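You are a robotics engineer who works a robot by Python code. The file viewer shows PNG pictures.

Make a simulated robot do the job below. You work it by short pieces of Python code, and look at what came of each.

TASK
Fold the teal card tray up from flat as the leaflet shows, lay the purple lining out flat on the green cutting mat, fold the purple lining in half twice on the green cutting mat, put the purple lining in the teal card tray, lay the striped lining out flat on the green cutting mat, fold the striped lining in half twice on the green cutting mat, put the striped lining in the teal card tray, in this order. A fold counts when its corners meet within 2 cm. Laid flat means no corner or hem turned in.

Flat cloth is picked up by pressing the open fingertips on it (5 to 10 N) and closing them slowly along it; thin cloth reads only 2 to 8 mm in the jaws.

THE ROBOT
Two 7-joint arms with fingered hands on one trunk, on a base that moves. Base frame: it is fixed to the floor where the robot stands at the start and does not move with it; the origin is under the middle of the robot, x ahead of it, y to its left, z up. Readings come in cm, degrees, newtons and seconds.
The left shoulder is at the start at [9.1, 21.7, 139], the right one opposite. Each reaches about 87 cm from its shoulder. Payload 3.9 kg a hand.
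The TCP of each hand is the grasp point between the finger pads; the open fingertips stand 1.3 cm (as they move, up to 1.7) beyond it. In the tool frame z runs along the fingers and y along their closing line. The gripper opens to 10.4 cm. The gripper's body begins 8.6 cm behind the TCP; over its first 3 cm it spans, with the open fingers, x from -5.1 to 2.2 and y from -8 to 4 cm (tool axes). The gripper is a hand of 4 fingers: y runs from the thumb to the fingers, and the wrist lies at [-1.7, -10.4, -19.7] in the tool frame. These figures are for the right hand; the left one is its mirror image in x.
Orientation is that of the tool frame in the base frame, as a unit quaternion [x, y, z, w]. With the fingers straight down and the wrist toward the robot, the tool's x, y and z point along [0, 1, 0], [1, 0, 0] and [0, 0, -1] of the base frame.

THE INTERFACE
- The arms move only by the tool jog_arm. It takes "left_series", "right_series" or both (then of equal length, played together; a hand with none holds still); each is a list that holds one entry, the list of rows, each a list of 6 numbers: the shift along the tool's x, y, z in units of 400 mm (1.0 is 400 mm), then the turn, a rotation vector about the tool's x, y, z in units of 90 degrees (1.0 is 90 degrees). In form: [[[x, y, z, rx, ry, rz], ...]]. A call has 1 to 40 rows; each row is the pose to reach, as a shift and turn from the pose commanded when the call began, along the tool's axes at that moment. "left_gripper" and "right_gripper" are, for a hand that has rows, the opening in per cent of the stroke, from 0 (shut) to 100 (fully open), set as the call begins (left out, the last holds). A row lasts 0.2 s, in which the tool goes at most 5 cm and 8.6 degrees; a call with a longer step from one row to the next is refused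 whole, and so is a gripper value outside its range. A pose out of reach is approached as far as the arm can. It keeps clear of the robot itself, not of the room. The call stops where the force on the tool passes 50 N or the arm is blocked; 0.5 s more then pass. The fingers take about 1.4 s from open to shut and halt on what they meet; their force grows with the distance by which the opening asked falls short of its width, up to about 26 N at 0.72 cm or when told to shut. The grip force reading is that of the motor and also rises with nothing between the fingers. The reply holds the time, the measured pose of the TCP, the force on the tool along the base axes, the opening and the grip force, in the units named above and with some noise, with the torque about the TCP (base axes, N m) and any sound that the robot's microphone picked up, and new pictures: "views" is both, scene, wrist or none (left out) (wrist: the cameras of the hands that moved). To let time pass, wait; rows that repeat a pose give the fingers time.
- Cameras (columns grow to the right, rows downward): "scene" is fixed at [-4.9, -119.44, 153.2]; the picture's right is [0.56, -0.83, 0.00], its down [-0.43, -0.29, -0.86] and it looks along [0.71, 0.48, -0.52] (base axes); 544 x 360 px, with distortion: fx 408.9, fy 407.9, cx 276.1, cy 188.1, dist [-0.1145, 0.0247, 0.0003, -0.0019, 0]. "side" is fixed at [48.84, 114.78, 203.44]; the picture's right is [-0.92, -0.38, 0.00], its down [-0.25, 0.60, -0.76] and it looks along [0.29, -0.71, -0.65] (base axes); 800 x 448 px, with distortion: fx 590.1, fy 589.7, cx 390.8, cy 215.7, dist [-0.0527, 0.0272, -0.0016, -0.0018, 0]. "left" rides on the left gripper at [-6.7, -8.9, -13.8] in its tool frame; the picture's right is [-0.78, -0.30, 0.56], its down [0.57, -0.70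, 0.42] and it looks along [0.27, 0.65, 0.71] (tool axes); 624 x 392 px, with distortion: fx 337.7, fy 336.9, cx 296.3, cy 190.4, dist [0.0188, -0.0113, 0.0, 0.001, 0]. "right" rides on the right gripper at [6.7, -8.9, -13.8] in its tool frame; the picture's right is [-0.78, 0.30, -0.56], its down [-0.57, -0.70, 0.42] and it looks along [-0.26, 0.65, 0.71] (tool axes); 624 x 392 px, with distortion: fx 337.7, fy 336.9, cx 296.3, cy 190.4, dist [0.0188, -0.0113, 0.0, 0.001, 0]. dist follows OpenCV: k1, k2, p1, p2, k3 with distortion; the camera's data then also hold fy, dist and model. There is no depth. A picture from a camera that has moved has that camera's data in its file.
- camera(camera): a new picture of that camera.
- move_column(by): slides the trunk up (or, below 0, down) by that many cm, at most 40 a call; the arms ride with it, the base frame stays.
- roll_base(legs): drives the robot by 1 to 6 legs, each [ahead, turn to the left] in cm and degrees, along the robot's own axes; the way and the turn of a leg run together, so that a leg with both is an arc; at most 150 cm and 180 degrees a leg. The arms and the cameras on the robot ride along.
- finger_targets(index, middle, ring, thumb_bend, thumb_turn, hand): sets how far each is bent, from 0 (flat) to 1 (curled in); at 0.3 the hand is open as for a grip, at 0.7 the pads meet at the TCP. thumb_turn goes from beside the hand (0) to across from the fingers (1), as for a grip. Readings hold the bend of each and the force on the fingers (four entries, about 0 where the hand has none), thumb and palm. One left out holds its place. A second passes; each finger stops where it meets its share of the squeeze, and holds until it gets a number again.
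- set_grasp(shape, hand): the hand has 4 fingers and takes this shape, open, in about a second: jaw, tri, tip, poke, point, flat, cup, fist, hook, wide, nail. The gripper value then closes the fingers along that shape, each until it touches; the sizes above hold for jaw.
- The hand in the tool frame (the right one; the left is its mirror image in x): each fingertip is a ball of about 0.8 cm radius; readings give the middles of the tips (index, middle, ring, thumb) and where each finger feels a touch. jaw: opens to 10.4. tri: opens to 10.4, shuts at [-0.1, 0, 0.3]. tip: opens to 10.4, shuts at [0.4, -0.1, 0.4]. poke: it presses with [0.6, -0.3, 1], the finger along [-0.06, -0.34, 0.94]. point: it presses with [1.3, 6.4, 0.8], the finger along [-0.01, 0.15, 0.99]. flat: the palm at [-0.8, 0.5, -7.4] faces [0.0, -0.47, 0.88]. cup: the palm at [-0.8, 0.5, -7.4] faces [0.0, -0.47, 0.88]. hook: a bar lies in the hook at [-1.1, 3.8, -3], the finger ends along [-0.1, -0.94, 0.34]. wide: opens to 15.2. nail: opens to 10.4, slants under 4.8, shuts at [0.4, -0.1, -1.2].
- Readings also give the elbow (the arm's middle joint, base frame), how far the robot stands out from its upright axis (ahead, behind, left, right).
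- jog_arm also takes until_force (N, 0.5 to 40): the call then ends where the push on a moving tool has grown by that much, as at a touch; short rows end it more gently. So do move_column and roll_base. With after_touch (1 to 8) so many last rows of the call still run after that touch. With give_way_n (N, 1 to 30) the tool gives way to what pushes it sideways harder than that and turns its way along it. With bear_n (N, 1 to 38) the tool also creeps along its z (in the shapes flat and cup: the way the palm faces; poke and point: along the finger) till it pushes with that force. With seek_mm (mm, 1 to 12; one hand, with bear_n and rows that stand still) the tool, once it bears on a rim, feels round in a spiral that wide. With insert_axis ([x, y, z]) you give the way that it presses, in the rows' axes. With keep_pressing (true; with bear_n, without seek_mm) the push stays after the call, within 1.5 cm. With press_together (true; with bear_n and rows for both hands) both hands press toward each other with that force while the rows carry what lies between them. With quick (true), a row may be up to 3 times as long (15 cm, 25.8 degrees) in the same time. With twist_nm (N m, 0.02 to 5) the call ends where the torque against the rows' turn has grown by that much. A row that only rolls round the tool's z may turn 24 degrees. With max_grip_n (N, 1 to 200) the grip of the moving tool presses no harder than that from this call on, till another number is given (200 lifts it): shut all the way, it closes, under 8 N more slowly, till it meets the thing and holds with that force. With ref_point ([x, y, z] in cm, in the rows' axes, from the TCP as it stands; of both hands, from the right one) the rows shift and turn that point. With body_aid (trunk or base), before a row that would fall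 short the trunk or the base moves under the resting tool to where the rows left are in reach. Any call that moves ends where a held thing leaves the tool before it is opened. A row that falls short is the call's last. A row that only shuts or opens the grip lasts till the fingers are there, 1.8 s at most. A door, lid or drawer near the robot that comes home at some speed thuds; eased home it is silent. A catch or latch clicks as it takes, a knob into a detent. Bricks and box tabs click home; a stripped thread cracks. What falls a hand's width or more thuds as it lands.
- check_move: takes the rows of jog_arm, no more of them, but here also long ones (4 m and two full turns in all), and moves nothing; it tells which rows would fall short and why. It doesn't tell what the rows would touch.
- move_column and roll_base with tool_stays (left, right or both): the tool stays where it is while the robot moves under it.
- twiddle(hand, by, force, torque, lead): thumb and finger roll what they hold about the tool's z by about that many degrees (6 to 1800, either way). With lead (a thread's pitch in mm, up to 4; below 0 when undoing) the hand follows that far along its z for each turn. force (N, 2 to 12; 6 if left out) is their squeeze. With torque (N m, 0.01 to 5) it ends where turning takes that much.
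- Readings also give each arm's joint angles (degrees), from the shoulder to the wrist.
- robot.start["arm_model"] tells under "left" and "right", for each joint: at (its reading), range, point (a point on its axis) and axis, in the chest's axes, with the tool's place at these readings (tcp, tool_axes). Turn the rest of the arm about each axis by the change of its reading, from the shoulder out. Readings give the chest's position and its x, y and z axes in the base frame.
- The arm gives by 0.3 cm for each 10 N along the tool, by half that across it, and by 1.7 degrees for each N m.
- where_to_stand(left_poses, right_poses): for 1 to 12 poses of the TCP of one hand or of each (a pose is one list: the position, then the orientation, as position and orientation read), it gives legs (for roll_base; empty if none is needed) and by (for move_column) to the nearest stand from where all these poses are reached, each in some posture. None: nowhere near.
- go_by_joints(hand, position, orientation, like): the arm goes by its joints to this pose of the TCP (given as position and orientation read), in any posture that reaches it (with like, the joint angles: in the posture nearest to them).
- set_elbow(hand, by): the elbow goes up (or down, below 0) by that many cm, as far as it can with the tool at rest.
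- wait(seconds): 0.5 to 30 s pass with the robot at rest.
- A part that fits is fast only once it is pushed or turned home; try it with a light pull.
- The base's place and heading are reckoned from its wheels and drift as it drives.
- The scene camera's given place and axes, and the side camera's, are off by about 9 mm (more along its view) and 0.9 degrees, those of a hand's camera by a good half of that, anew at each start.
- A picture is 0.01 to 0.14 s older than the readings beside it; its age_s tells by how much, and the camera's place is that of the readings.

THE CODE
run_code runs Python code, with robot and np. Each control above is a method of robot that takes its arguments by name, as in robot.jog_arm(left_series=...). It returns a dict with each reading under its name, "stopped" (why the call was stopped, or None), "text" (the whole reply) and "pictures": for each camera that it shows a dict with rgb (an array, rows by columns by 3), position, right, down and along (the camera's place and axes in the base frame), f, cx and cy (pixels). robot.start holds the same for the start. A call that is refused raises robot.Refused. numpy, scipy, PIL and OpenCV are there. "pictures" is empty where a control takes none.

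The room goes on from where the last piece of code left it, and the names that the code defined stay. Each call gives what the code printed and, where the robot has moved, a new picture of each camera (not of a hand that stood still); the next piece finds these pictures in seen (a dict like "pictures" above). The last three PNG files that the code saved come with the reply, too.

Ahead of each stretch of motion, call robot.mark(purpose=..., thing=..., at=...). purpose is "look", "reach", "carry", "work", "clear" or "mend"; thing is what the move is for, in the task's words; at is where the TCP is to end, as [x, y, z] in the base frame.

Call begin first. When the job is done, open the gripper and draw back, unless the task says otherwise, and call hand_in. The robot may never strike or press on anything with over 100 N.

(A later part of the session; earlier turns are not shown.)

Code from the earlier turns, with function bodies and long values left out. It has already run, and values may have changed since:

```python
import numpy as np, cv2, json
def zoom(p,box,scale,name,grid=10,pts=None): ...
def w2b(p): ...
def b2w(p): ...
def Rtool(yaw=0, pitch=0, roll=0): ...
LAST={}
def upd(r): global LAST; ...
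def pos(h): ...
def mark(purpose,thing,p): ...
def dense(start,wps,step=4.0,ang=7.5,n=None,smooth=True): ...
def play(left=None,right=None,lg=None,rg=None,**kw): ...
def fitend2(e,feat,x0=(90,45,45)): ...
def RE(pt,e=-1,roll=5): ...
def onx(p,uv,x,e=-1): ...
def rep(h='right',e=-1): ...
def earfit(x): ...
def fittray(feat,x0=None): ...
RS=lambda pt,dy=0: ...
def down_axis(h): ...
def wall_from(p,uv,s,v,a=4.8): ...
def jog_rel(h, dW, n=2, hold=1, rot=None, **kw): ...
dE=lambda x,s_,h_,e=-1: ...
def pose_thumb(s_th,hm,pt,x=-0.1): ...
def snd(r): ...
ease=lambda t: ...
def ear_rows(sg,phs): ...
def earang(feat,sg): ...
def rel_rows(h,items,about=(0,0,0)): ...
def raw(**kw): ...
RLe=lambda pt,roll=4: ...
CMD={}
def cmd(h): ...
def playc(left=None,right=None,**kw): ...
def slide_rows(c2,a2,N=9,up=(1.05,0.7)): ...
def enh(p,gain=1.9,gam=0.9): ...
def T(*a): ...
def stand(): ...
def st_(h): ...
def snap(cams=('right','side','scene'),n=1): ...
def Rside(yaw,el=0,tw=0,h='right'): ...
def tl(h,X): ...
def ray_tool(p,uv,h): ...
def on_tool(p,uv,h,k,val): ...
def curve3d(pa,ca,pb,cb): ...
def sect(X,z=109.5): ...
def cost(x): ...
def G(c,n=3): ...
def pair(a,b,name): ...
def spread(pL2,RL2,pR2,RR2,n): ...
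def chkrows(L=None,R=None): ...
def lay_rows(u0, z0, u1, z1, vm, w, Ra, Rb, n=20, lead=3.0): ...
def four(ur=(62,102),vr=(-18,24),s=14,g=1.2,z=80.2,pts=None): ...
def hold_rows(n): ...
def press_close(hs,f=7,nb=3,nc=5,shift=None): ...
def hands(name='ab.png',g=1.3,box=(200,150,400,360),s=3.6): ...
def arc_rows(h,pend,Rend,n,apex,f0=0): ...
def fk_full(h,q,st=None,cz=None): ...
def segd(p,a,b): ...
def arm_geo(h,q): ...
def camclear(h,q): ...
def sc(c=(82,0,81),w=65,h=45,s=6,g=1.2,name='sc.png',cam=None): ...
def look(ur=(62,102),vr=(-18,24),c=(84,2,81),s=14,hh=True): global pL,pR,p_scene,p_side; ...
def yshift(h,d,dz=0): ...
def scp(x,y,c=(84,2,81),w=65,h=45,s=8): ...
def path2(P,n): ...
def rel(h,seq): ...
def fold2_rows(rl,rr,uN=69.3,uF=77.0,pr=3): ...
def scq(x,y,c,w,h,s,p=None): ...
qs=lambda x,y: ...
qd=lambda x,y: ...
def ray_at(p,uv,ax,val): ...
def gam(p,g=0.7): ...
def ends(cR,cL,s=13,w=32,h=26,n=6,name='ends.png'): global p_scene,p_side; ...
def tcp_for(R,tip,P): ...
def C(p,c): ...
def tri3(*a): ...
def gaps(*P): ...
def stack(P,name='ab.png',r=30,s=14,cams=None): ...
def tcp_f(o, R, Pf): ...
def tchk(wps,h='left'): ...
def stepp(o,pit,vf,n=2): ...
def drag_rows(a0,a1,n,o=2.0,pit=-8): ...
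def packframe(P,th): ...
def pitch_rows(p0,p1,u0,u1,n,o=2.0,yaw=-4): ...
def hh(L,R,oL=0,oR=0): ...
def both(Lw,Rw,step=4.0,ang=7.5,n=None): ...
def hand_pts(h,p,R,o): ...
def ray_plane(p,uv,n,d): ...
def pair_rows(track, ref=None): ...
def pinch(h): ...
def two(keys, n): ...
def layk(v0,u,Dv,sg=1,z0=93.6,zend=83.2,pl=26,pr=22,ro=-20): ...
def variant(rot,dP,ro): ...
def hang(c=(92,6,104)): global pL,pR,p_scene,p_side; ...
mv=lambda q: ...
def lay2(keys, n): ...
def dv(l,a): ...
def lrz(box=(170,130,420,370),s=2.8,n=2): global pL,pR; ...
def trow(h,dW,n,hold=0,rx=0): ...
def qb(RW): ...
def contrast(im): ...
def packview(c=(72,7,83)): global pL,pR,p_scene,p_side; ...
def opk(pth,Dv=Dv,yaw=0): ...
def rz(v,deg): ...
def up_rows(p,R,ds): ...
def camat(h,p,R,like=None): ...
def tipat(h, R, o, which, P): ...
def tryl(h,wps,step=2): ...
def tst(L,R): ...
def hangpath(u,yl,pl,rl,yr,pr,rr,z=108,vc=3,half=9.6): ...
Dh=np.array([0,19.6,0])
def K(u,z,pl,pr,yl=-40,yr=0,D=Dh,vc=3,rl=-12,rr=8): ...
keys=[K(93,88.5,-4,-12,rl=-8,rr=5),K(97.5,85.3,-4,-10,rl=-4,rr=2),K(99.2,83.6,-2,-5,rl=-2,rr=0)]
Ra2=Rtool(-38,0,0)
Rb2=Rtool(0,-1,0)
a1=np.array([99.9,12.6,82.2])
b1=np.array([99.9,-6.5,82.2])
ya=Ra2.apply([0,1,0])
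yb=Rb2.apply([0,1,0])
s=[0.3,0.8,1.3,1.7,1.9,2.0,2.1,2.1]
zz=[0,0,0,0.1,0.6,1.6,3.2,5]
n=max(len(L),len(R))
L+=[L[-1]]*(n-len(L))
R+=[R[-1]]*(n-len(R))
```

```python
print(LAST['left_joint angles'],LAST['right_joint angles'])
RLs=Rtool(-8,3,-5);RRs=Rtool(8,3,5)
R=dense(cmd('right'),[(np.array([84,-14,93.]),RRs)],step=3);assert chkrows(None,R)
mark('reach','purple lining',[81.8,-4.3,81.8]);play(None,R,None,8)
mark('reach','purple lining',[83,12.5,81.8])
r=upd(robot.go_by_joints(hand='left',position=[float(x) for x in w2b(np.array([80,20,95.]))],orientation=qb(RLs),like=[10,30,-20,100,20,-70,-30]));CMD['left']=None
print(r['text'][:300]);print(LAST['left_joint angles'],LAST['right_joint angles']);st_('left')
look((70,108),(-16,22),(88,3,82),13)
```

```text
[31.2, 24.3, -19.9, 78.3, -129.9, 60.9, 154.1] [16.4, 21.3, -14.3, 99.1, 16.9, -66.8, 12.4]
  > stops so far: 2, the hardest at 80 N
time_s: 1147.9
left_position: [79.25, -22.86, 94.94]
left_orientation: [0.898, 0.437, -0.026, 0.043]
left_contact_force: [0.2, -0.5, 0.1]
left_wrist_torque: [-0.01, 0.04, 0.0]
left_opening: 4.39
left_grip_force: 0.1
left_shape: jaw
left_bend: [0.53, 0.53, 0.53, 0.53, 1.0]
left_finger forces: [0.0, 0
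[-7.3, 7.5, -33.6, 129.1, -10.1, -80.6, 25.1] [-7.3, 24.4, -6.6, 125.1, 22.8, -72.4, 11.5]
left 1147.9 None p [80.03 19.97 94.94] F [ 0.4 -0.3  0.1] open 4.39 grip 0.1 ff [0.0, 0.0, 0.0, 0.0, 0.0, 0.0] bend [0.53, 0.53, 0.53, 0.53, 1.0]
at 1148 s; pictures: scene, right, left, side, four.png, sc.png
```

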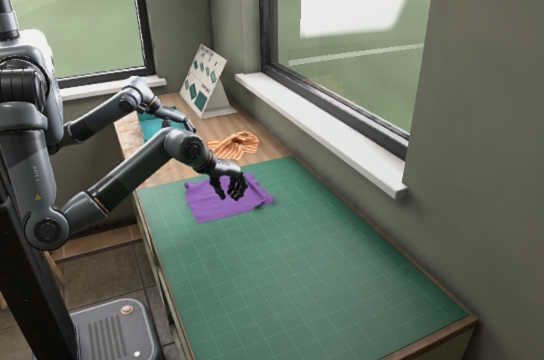

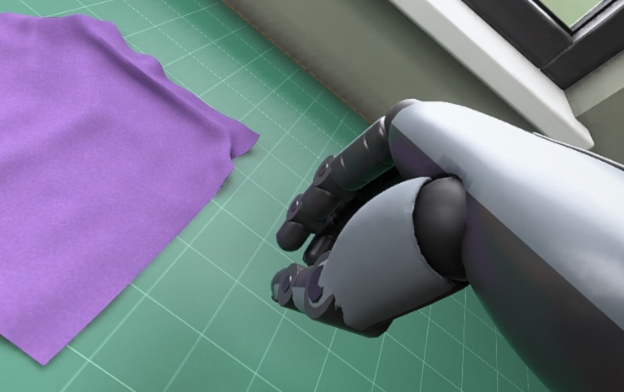

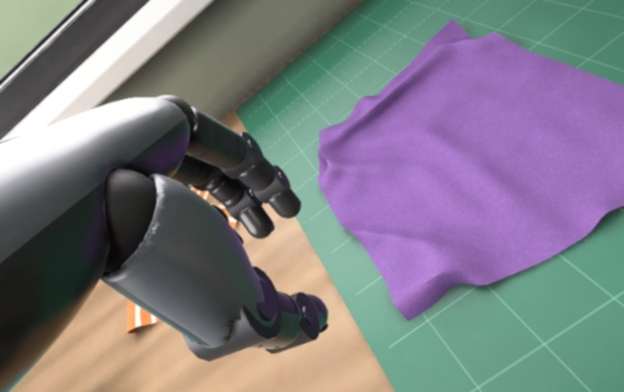

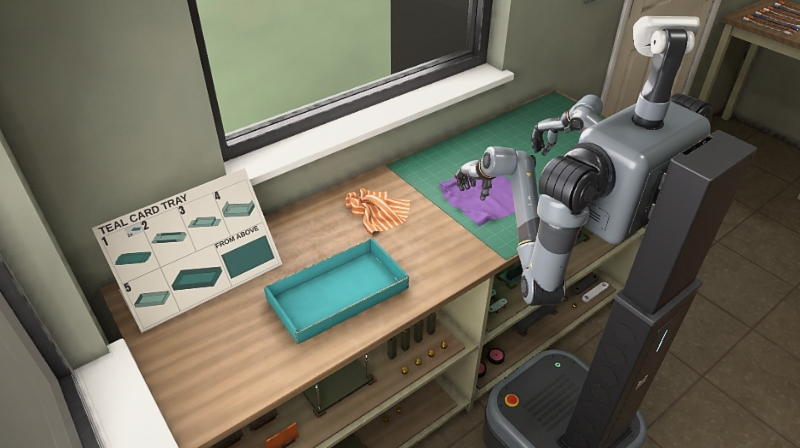

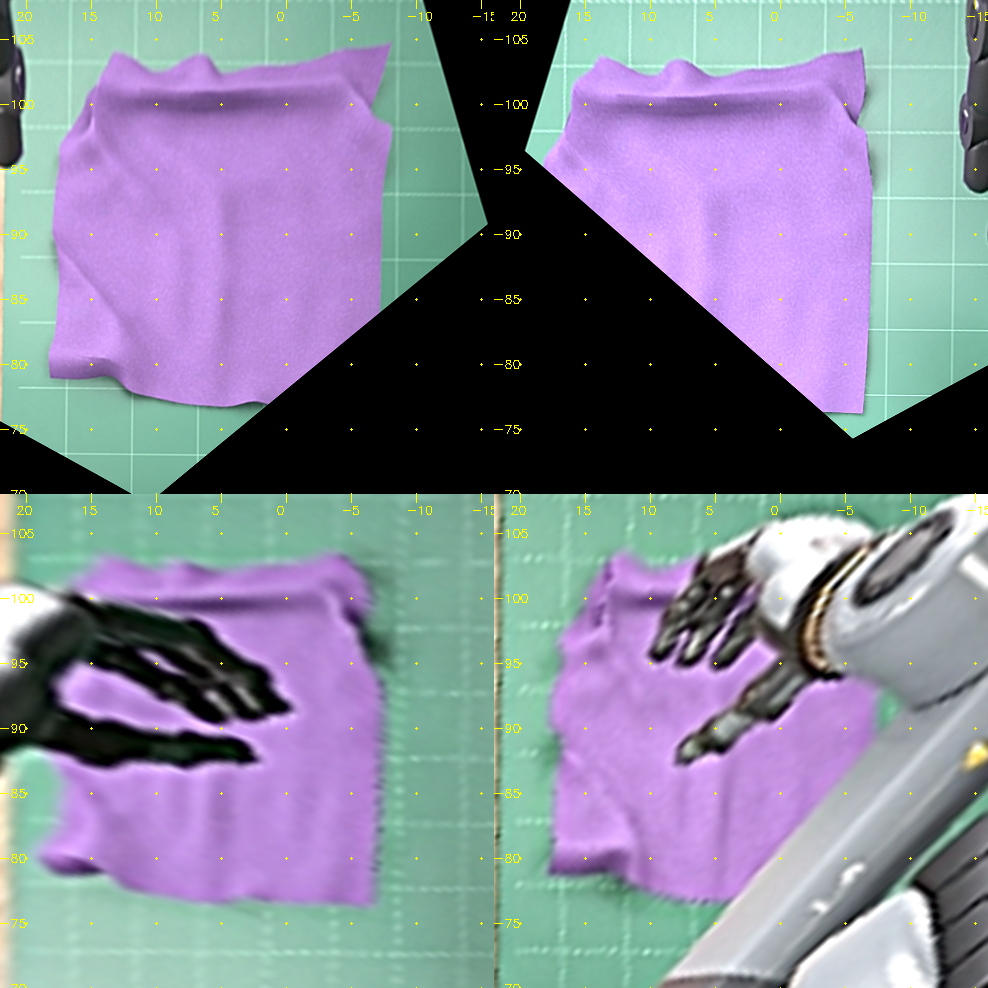

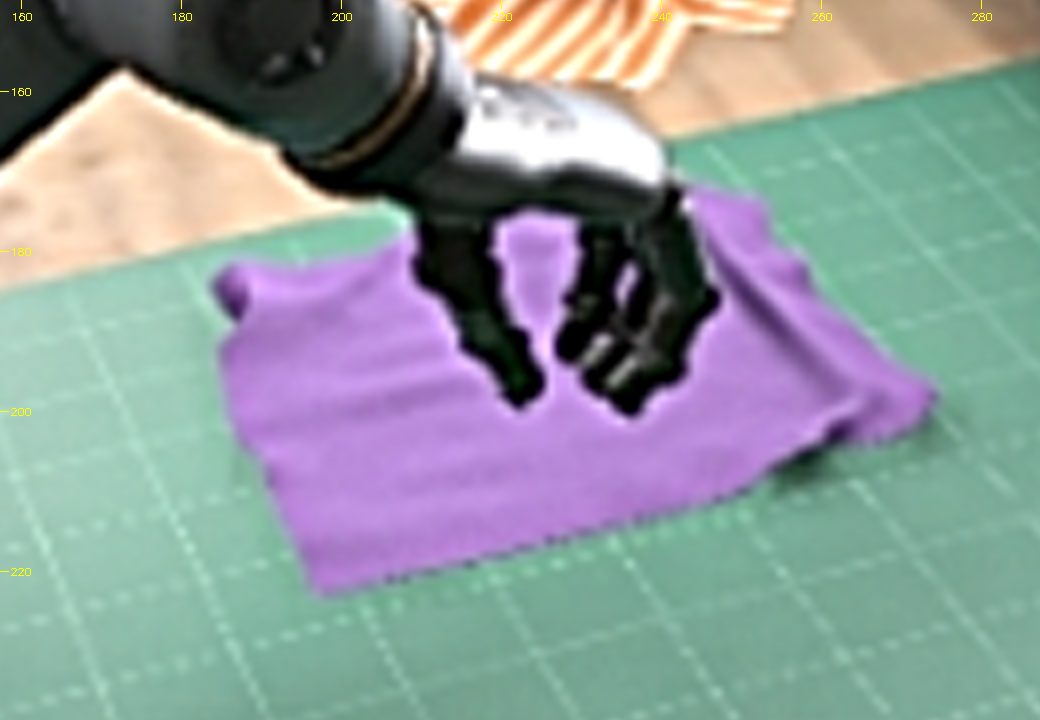

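```python
RLs=Rtool(-8,2,-4);RRs=Rtool(8,2,4)
pl=np.array([83.6,13.0,81.9]);pr=np.array([82.2,-4.0,81.9])
L,R=both([(pl+[-0.5,1,4],RLs),(pl,RLs)],[(pr+[0,-1.5,4],RRs),(pr,RRs)],step=2.2)
d=np.array([-16.6,0,0]);L2=dense((pl,RLs),[(pl+d,RLs)],step=1.7);R2=dense((pr,RRs),[(pr+d,RRs)],step=1.7)
tst(L+L2,R+R2)
```

```text
18 [] (2.4, 38, 38) 31.5
at 1148 s; pictures: scene, side
```

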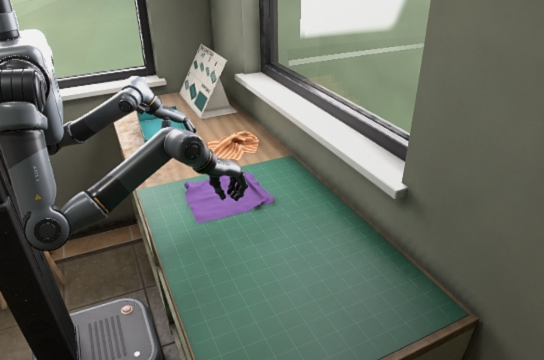

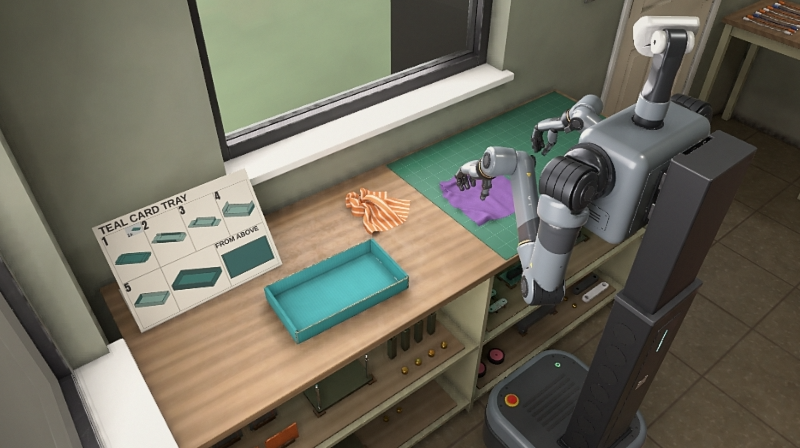

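```python
mark('reach','purple lining',pl);play(L,R,8,8)
raw(left_series=hold_rows(2),right_series=hold_rows(2),bear_n=3);st_('left');st_('right')
mark('work','purple lining',pl+[-8,0,0])
raw(left_series=trow('left',[-8,0,0],6),right_series=trow('right',[-8,0,0],6),bear_n=3);st_('left');st_('right')
look((62,100),(-16,22),(80,3,82),13)
```

```text
> stops so far: 2, the hardest at 80 N
  > stops so far: 2, the hardest at 80 N
left 1151.0 None p [83.56 13.06 81.83] F [-0.4 -0.3  0.2] open 0.79 grip 0.0 ff [0.1, 0.0, 0.0, 0.1, 0.1, 0.0] bend [0.67, 0.66, 0.66, 0.67, 1.0]
right 1151.0 None p [81.96 -4.03 81.76] F [0.1 0.5 0.4] open 0.7 grip 0.1 ff [0.0, 0.1, 0.0, 0.0, 0.0, 0.0] bend [0.67, 0.67, 0.67, 0.68, 1.0]
  > stops so far: 2, the hardest at 80 N
left 1152.7 None p [75.52 13.09 81.68] F [ 1.  -0.2  5.3] open 0.87 grip 0.0 ff [0.0, 0.1, 0.1, 0.0, 0.0, 0.0] bend [0.67, 0.67, 0.66, 0.67, 1.0]
right 1152.7 None p [74.06 -3.95 81.74] F [ 0.5 -0.8  5.1] open 0.85 grip 0.1 ff [0.1, 0.0, 0.0, 0.0, 0.0, 0.0] bend [0.67, 0.66, 0.67, 0.67, 1.0]
at 1153 s; pictures: scene, right, left, side, four.png, sc.png
```

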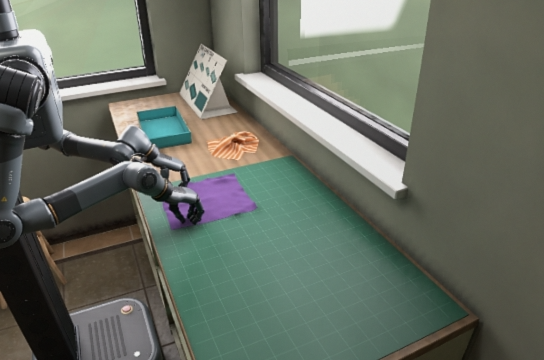

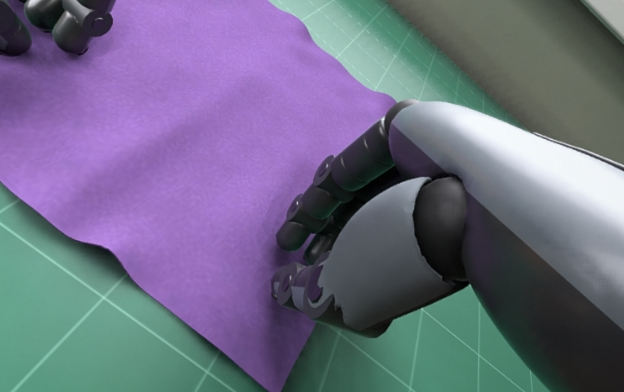

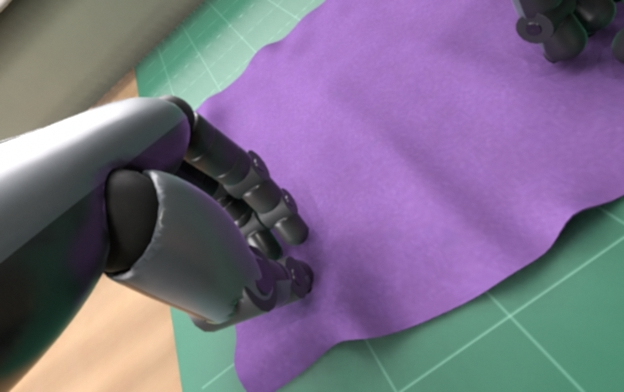

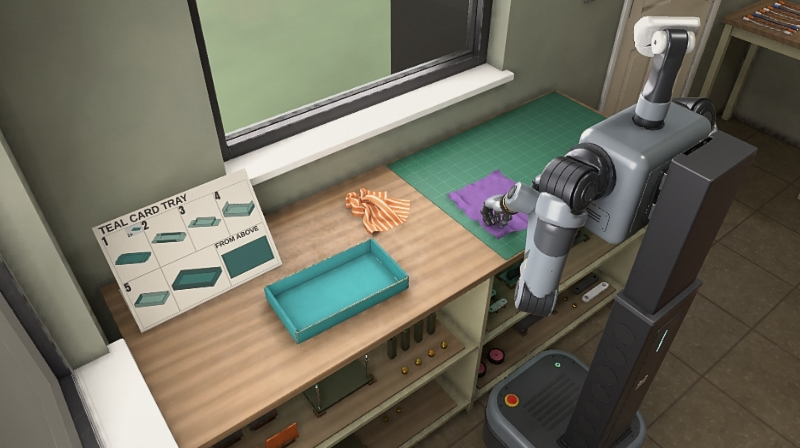

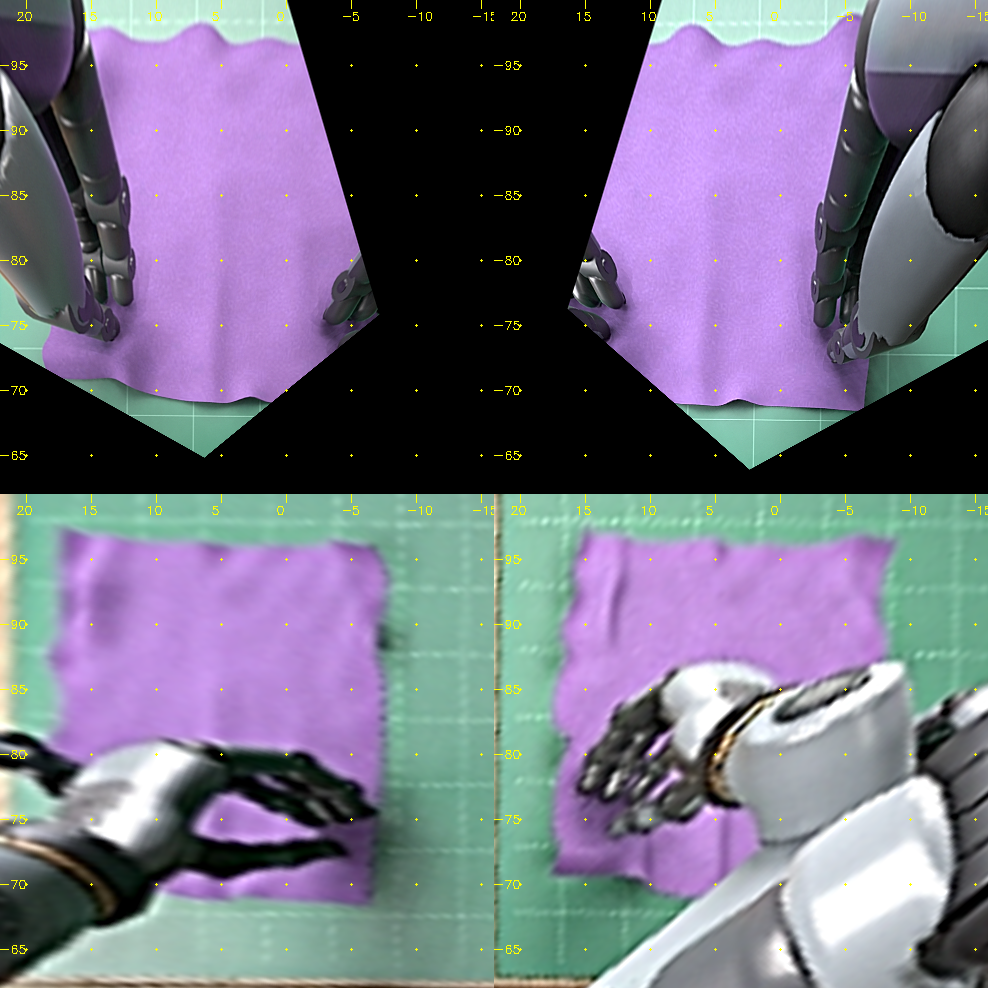

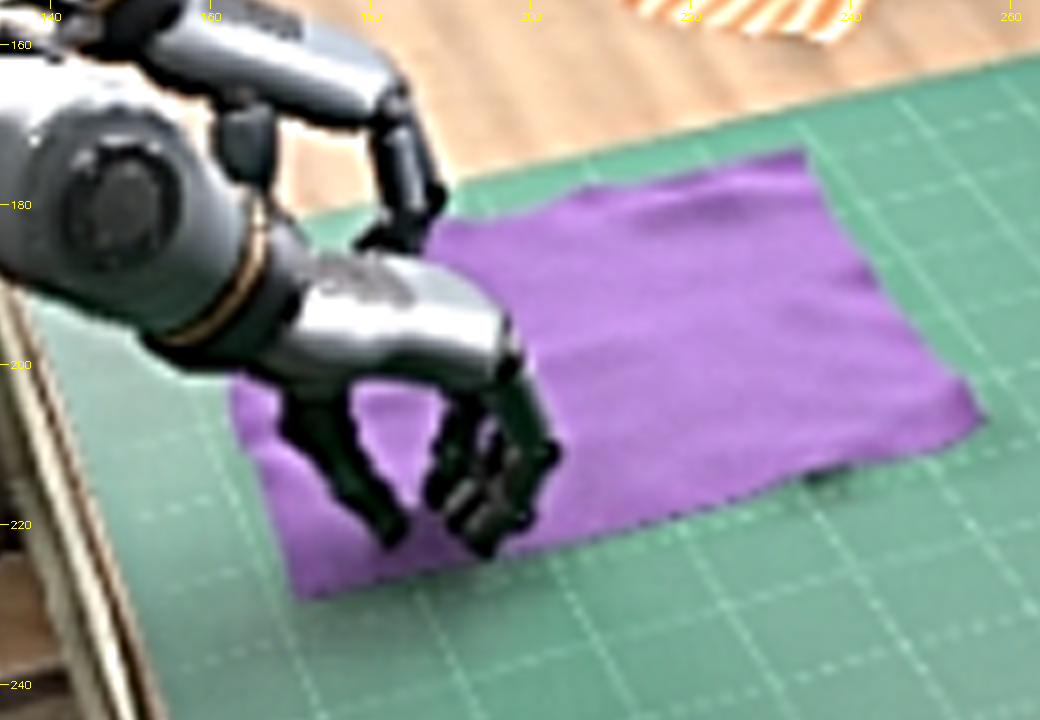

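```python
mark('work','purple lining',pos('left')+[-9.3,0,0])
raw(left_series=trow('left',[-9.3,0,0],7),right_series=trow('right',[-8.8,0,0],7),bear_n=3);st_('left');st_('right')
CMD['left']=CMD['right']=None
a,b=pos('left'),pos('right')
RLe=Rtool(0,55,-10);RRe=Rtool(0,55,10)
Lw=[(a+[0,0.1,1.5],None),(a+[-2,1.5,5],Rtool(-5,15,-6)),(np.array([58,16,86.]),Rtool(0,42,-10))]
Rw=[(b+[0,-0.1,1.5],None),(b+[-2,-1,5],Rtool(5,15,6)),(np.array([58,-5.5,86.]),Rtool(0,42,10))]
L,R=both(Lw,Rw,step=1.6)
L2,R2=dense(L[-1],[(np.array([57,16,82.]),RLe),(np.array([61.3,16,80.5]),RLe)],n=6),dense(R[-1],[(np.array([57,-5.5,82.]),RRe),(np.array([61.3,-5.5,80.5]),RRe)],n=6)
tst(L+L2,R+R2)
look((54,92),(-16,22),(72,3,82),13)
```

```text
> stops so far: 2, the hardest at 80 N
left 1154.6 None p [66.3  13.08 81.61] F [0.6 0.5 4.2] open 0.81 grip 0.0 ff [0.0, 0.0, 0.0, 0.0, 0.1, 0.1] bend [0.67, 0.67, 0.66, 0.67, 1.0]
right 1154.6 None p [65.33 -3.91 81.61] F [0.2 0.3 6. ] open 0.75 grip 0.0 ff [0.0, 0.0, 0.0, 0.0, 0.1, 0.1] bend [0.67, 0.67, 0.67, 0.68, 1.0]
14 [] (2.7, 38, 38) 21.5
at 1155 s; pictures: scene, right, left, side, four.png, sc.png
```

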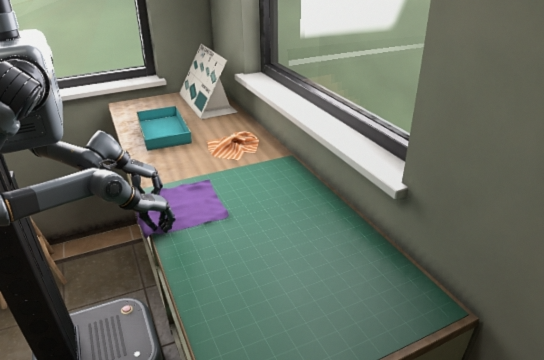

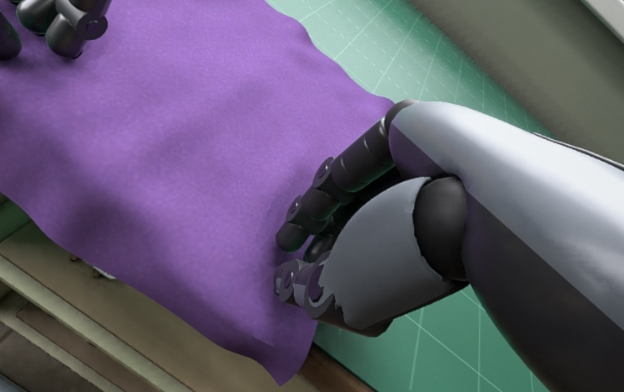

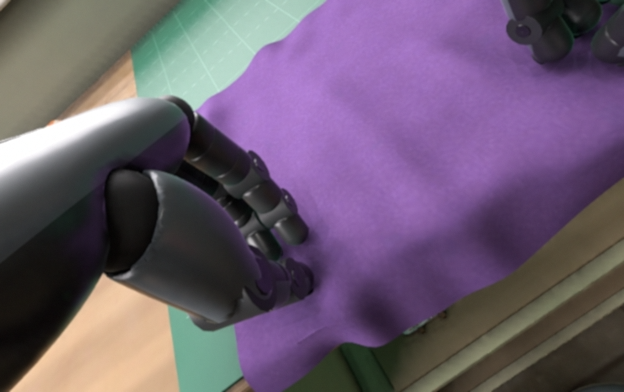

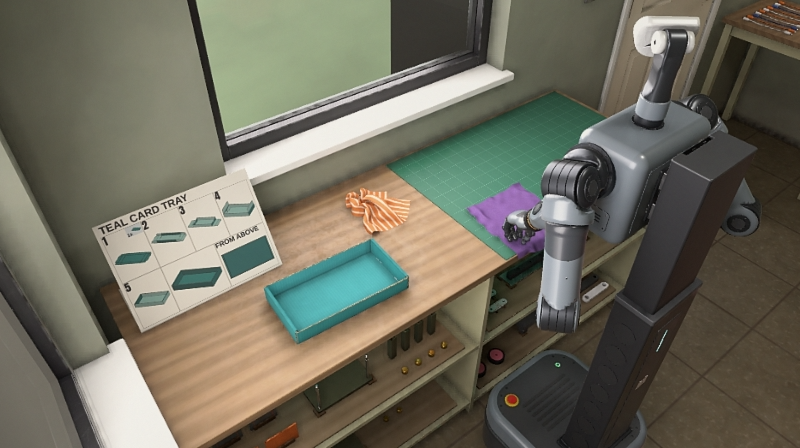

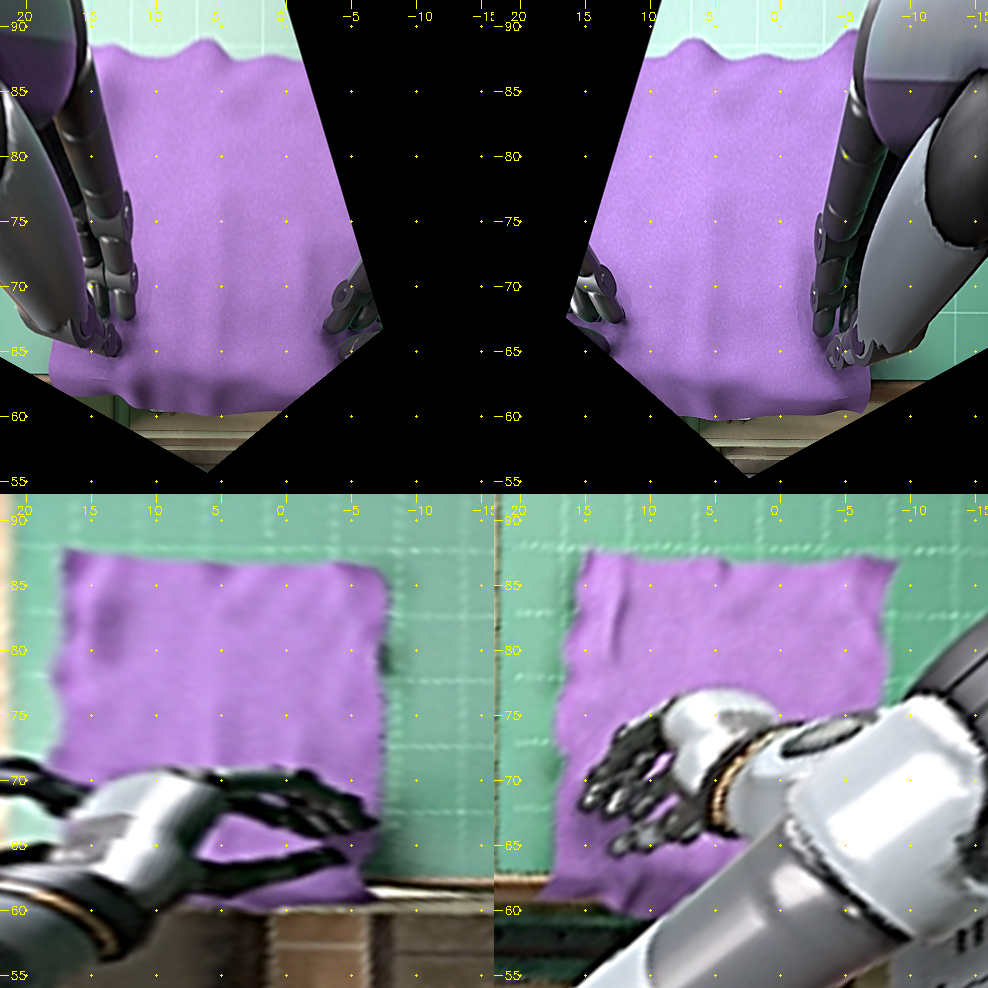

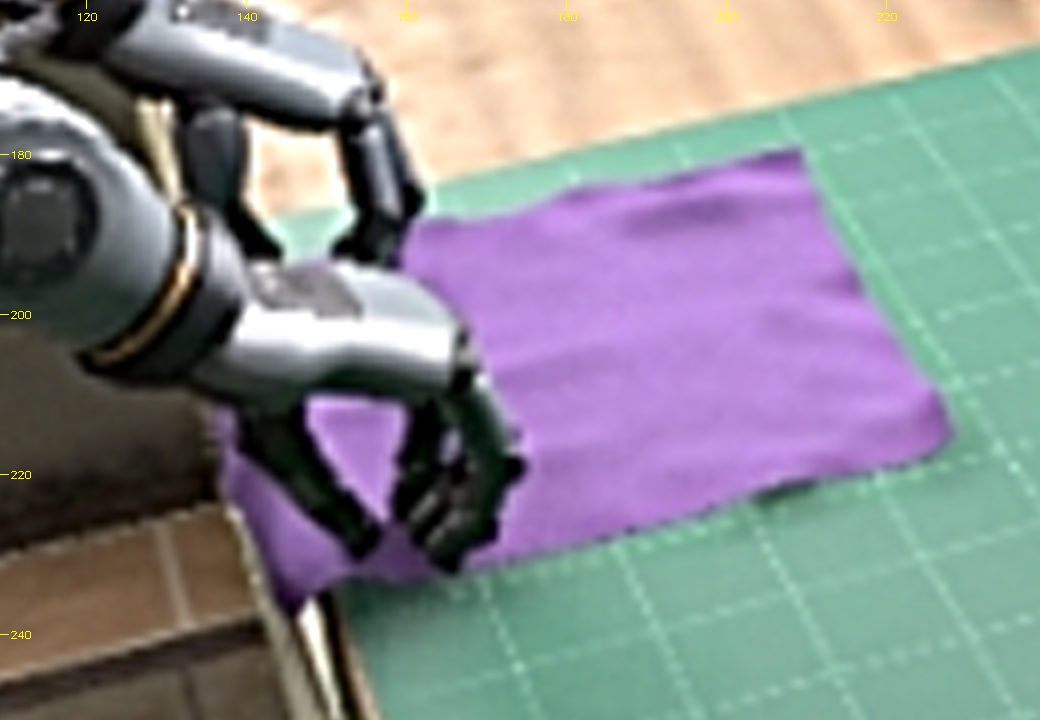

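```python
Lw=[(a+[0,0.1,1.5],None),(a+[-2.5,1.5,4.5],Rtool(-5,18,-6)),(np.array([56.5,16.3,85.]),Rtool(0,55,-10))]
Rw=[(b+[0,-0.1,1.5],None),(b+[-2.5,-1,4.5],Rtool(5,18,6)),(np.array([56.5,-5.5,85.]),Rtool(0,55,10))]
L,R=both(Lw,Rw,step=1.6);tst(L,R);assert chkrows(L,R)
mark('reach','purple lining',[61.3,16,80]);play(L,R,48,48);st_('left');st_('right')
print(LAST['left_joint angles'],LAST['right_joint angles'])
look((54,92),(-16,22),(66,3,82),13)
lrz((130,100,480,392),2.4)
```

```text
9 [] (2.7, 38, 38) 21.8
  > stops so far: 2, the hardest at 80 N
left 1158.5 None p [56.18 16.07 85.14] F [-0.1 -0.6  0. ] open 4.89 grip 0.1 ff [0.0, 0.0, 0.0, 0.0, 0.0, 0.0] bend [0.51, 0.51, 0.51, 0.52, 1.0]
right 1158.5 None p [56.38 -5.47 84.87] F [ 0.3 -0.9  0.3] open 4.99 grip 0.0 ff [0.0, 0.0, 0.1, 0.0, 0.0, 0.0] bend [0.51, 0.51, 0.51, 0.5, 1.0]
[-29.3, 37.6, -65.8, 97.6, -123.2, -70.5, 137.2] [-28.1, 59.9, -63.9, 101.9, -116.9, -77.2, 152.0]
at 1158 s; pictures: scene, right, left, side, four.png, sc.png, lr.png
```

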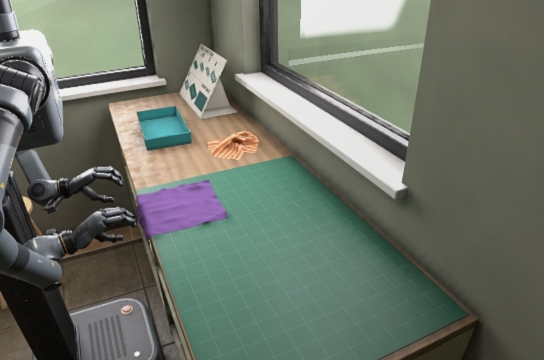

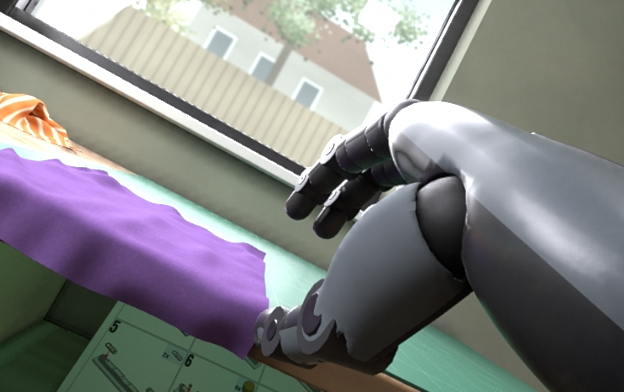

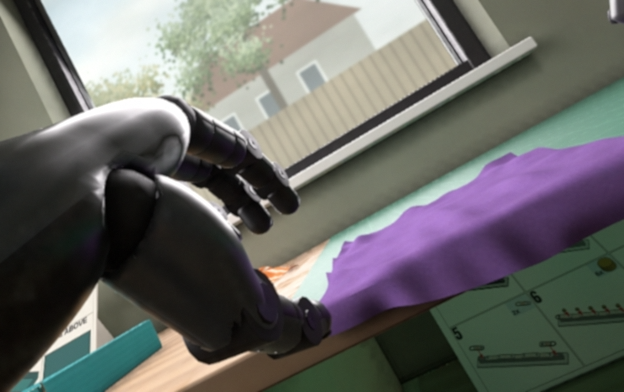

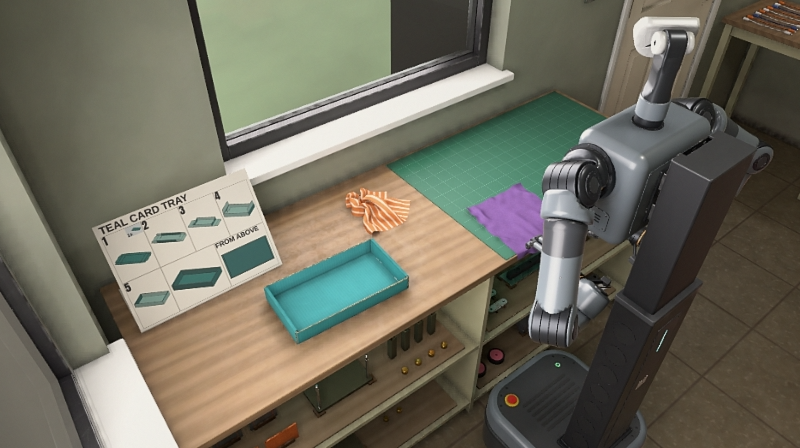

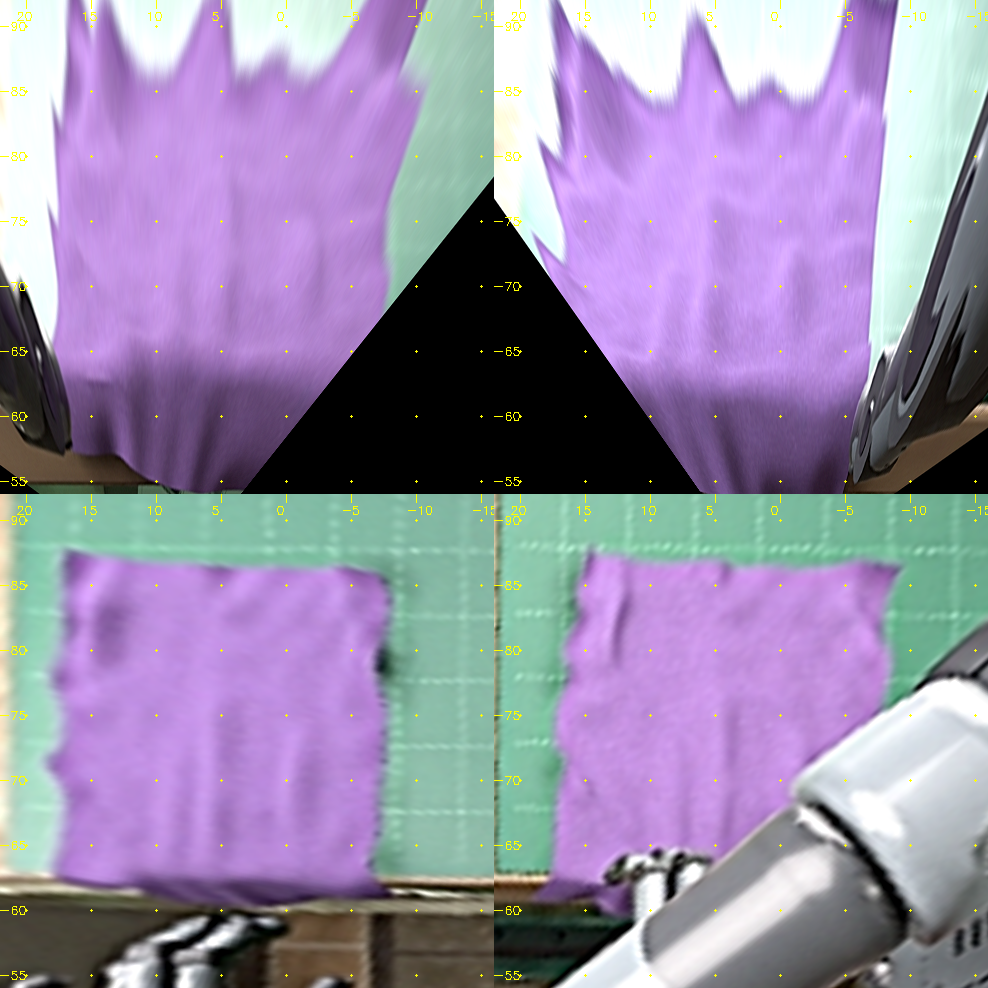

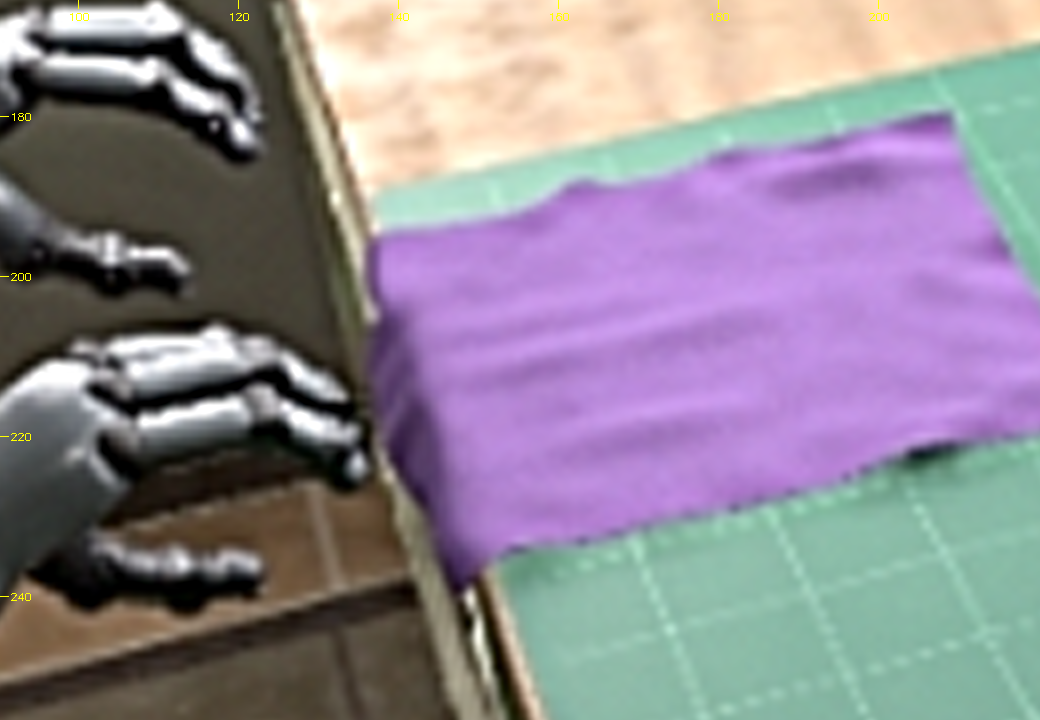

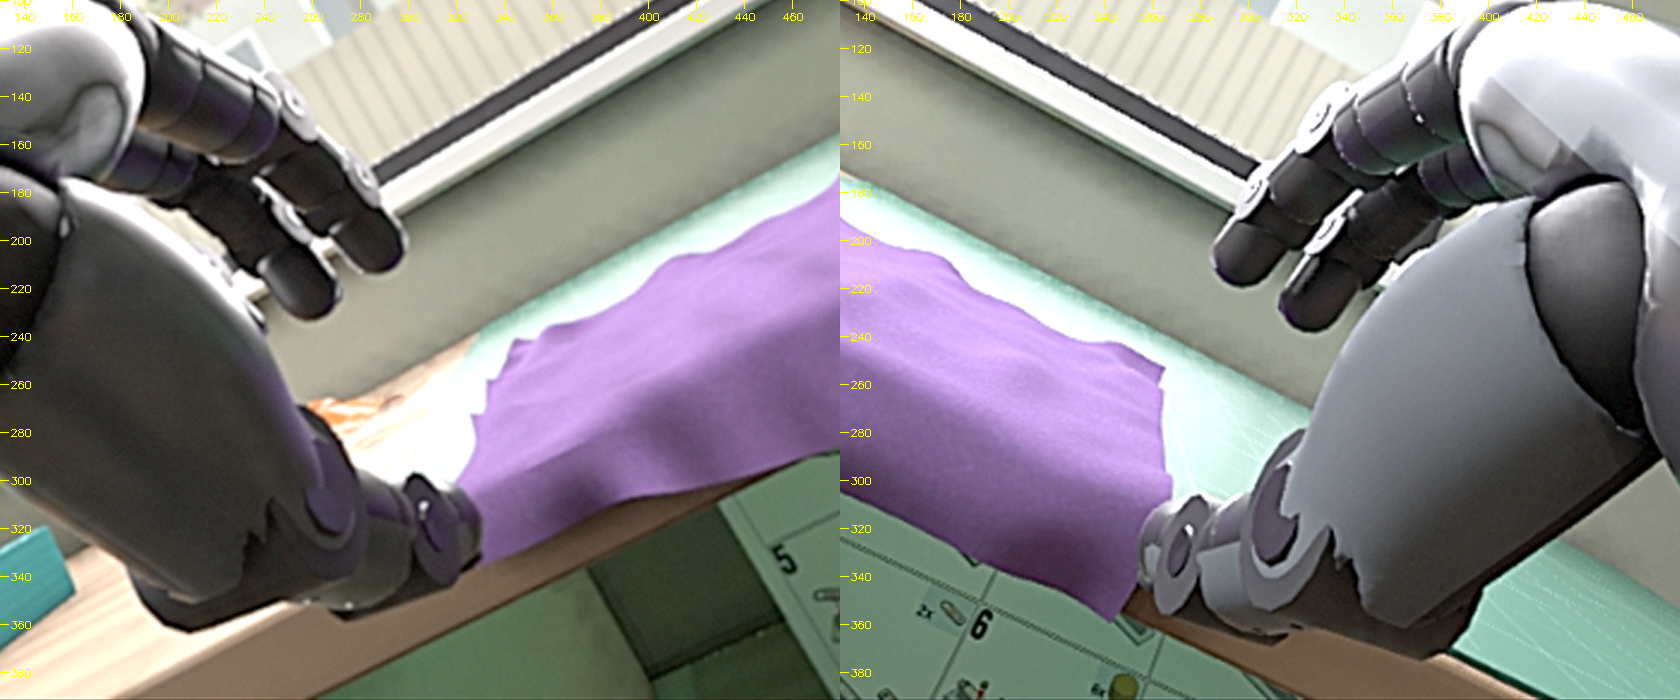

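```python
pL,pR,p_side,p_scene=snap(('left','right','side','scene'),8)
zoom(gam(enh(p_scene,1.3),.6),(125,185,165,250),16,'s.png',5)
zoom(gam(enh(p_side,1.3),.6),(505,235,545,270),24,'sd.png',5)
zoom(gam(enh(pR,1.2),.6),(0,200,330,392),4,'r.png',20)
print('B',T((p_scene,(147.5,239.5)),(pR,(244,359))))
print(np.round(b2w(np.array(pR['position'])),1),np.round(b2w(np.array(pL['position'])),1))
for u_ in (60.5,61,61.5,62.5):
    print(u_,'B',ray_at(pR,(244,359),0,u_),'A',ray_at(pL,(330,335),0,u_),'apron bottom L',ray_at(pL,(375,337),0,u_),'apron top R',ray_at(pR,(384,372),0,u_))
```

```text
B (array([61. , -6. , 77.8]), array([[ -0.5,   2.4],
       [ -1.2, -12.4]]))
[39.1 -1.2 86.1] [39.3 11.8 86. ]
60.5 B [60.5 -6.3 77.4] A [60.5 17.3 79.2] apron bottom L [60.5 14.9 77.9] apron top R [ 60.5 -15.1  80.4]
61 B [61.  -6.4 77.2] A [61.  17.4 79.1] apron bottom L [61.  14.9 77.7] apron top R [ 61.  -15.5  80.3]
61.5 B [61.5 -6.6 77. ] A [61.5 17.5 78.9] apron bottom L [61.5 15.  77.5] apron top R [ 61.5 -15.8  80.1]
62.5 B [62.5 -6.8 76.6] A [62.5 17.8 78.6] apron bottom L [62.5 15.2 77.2] apron top R [ 62.5 -16.4  79.9]
at 1158 s; pictures: s.png, sd.png, r.png
```

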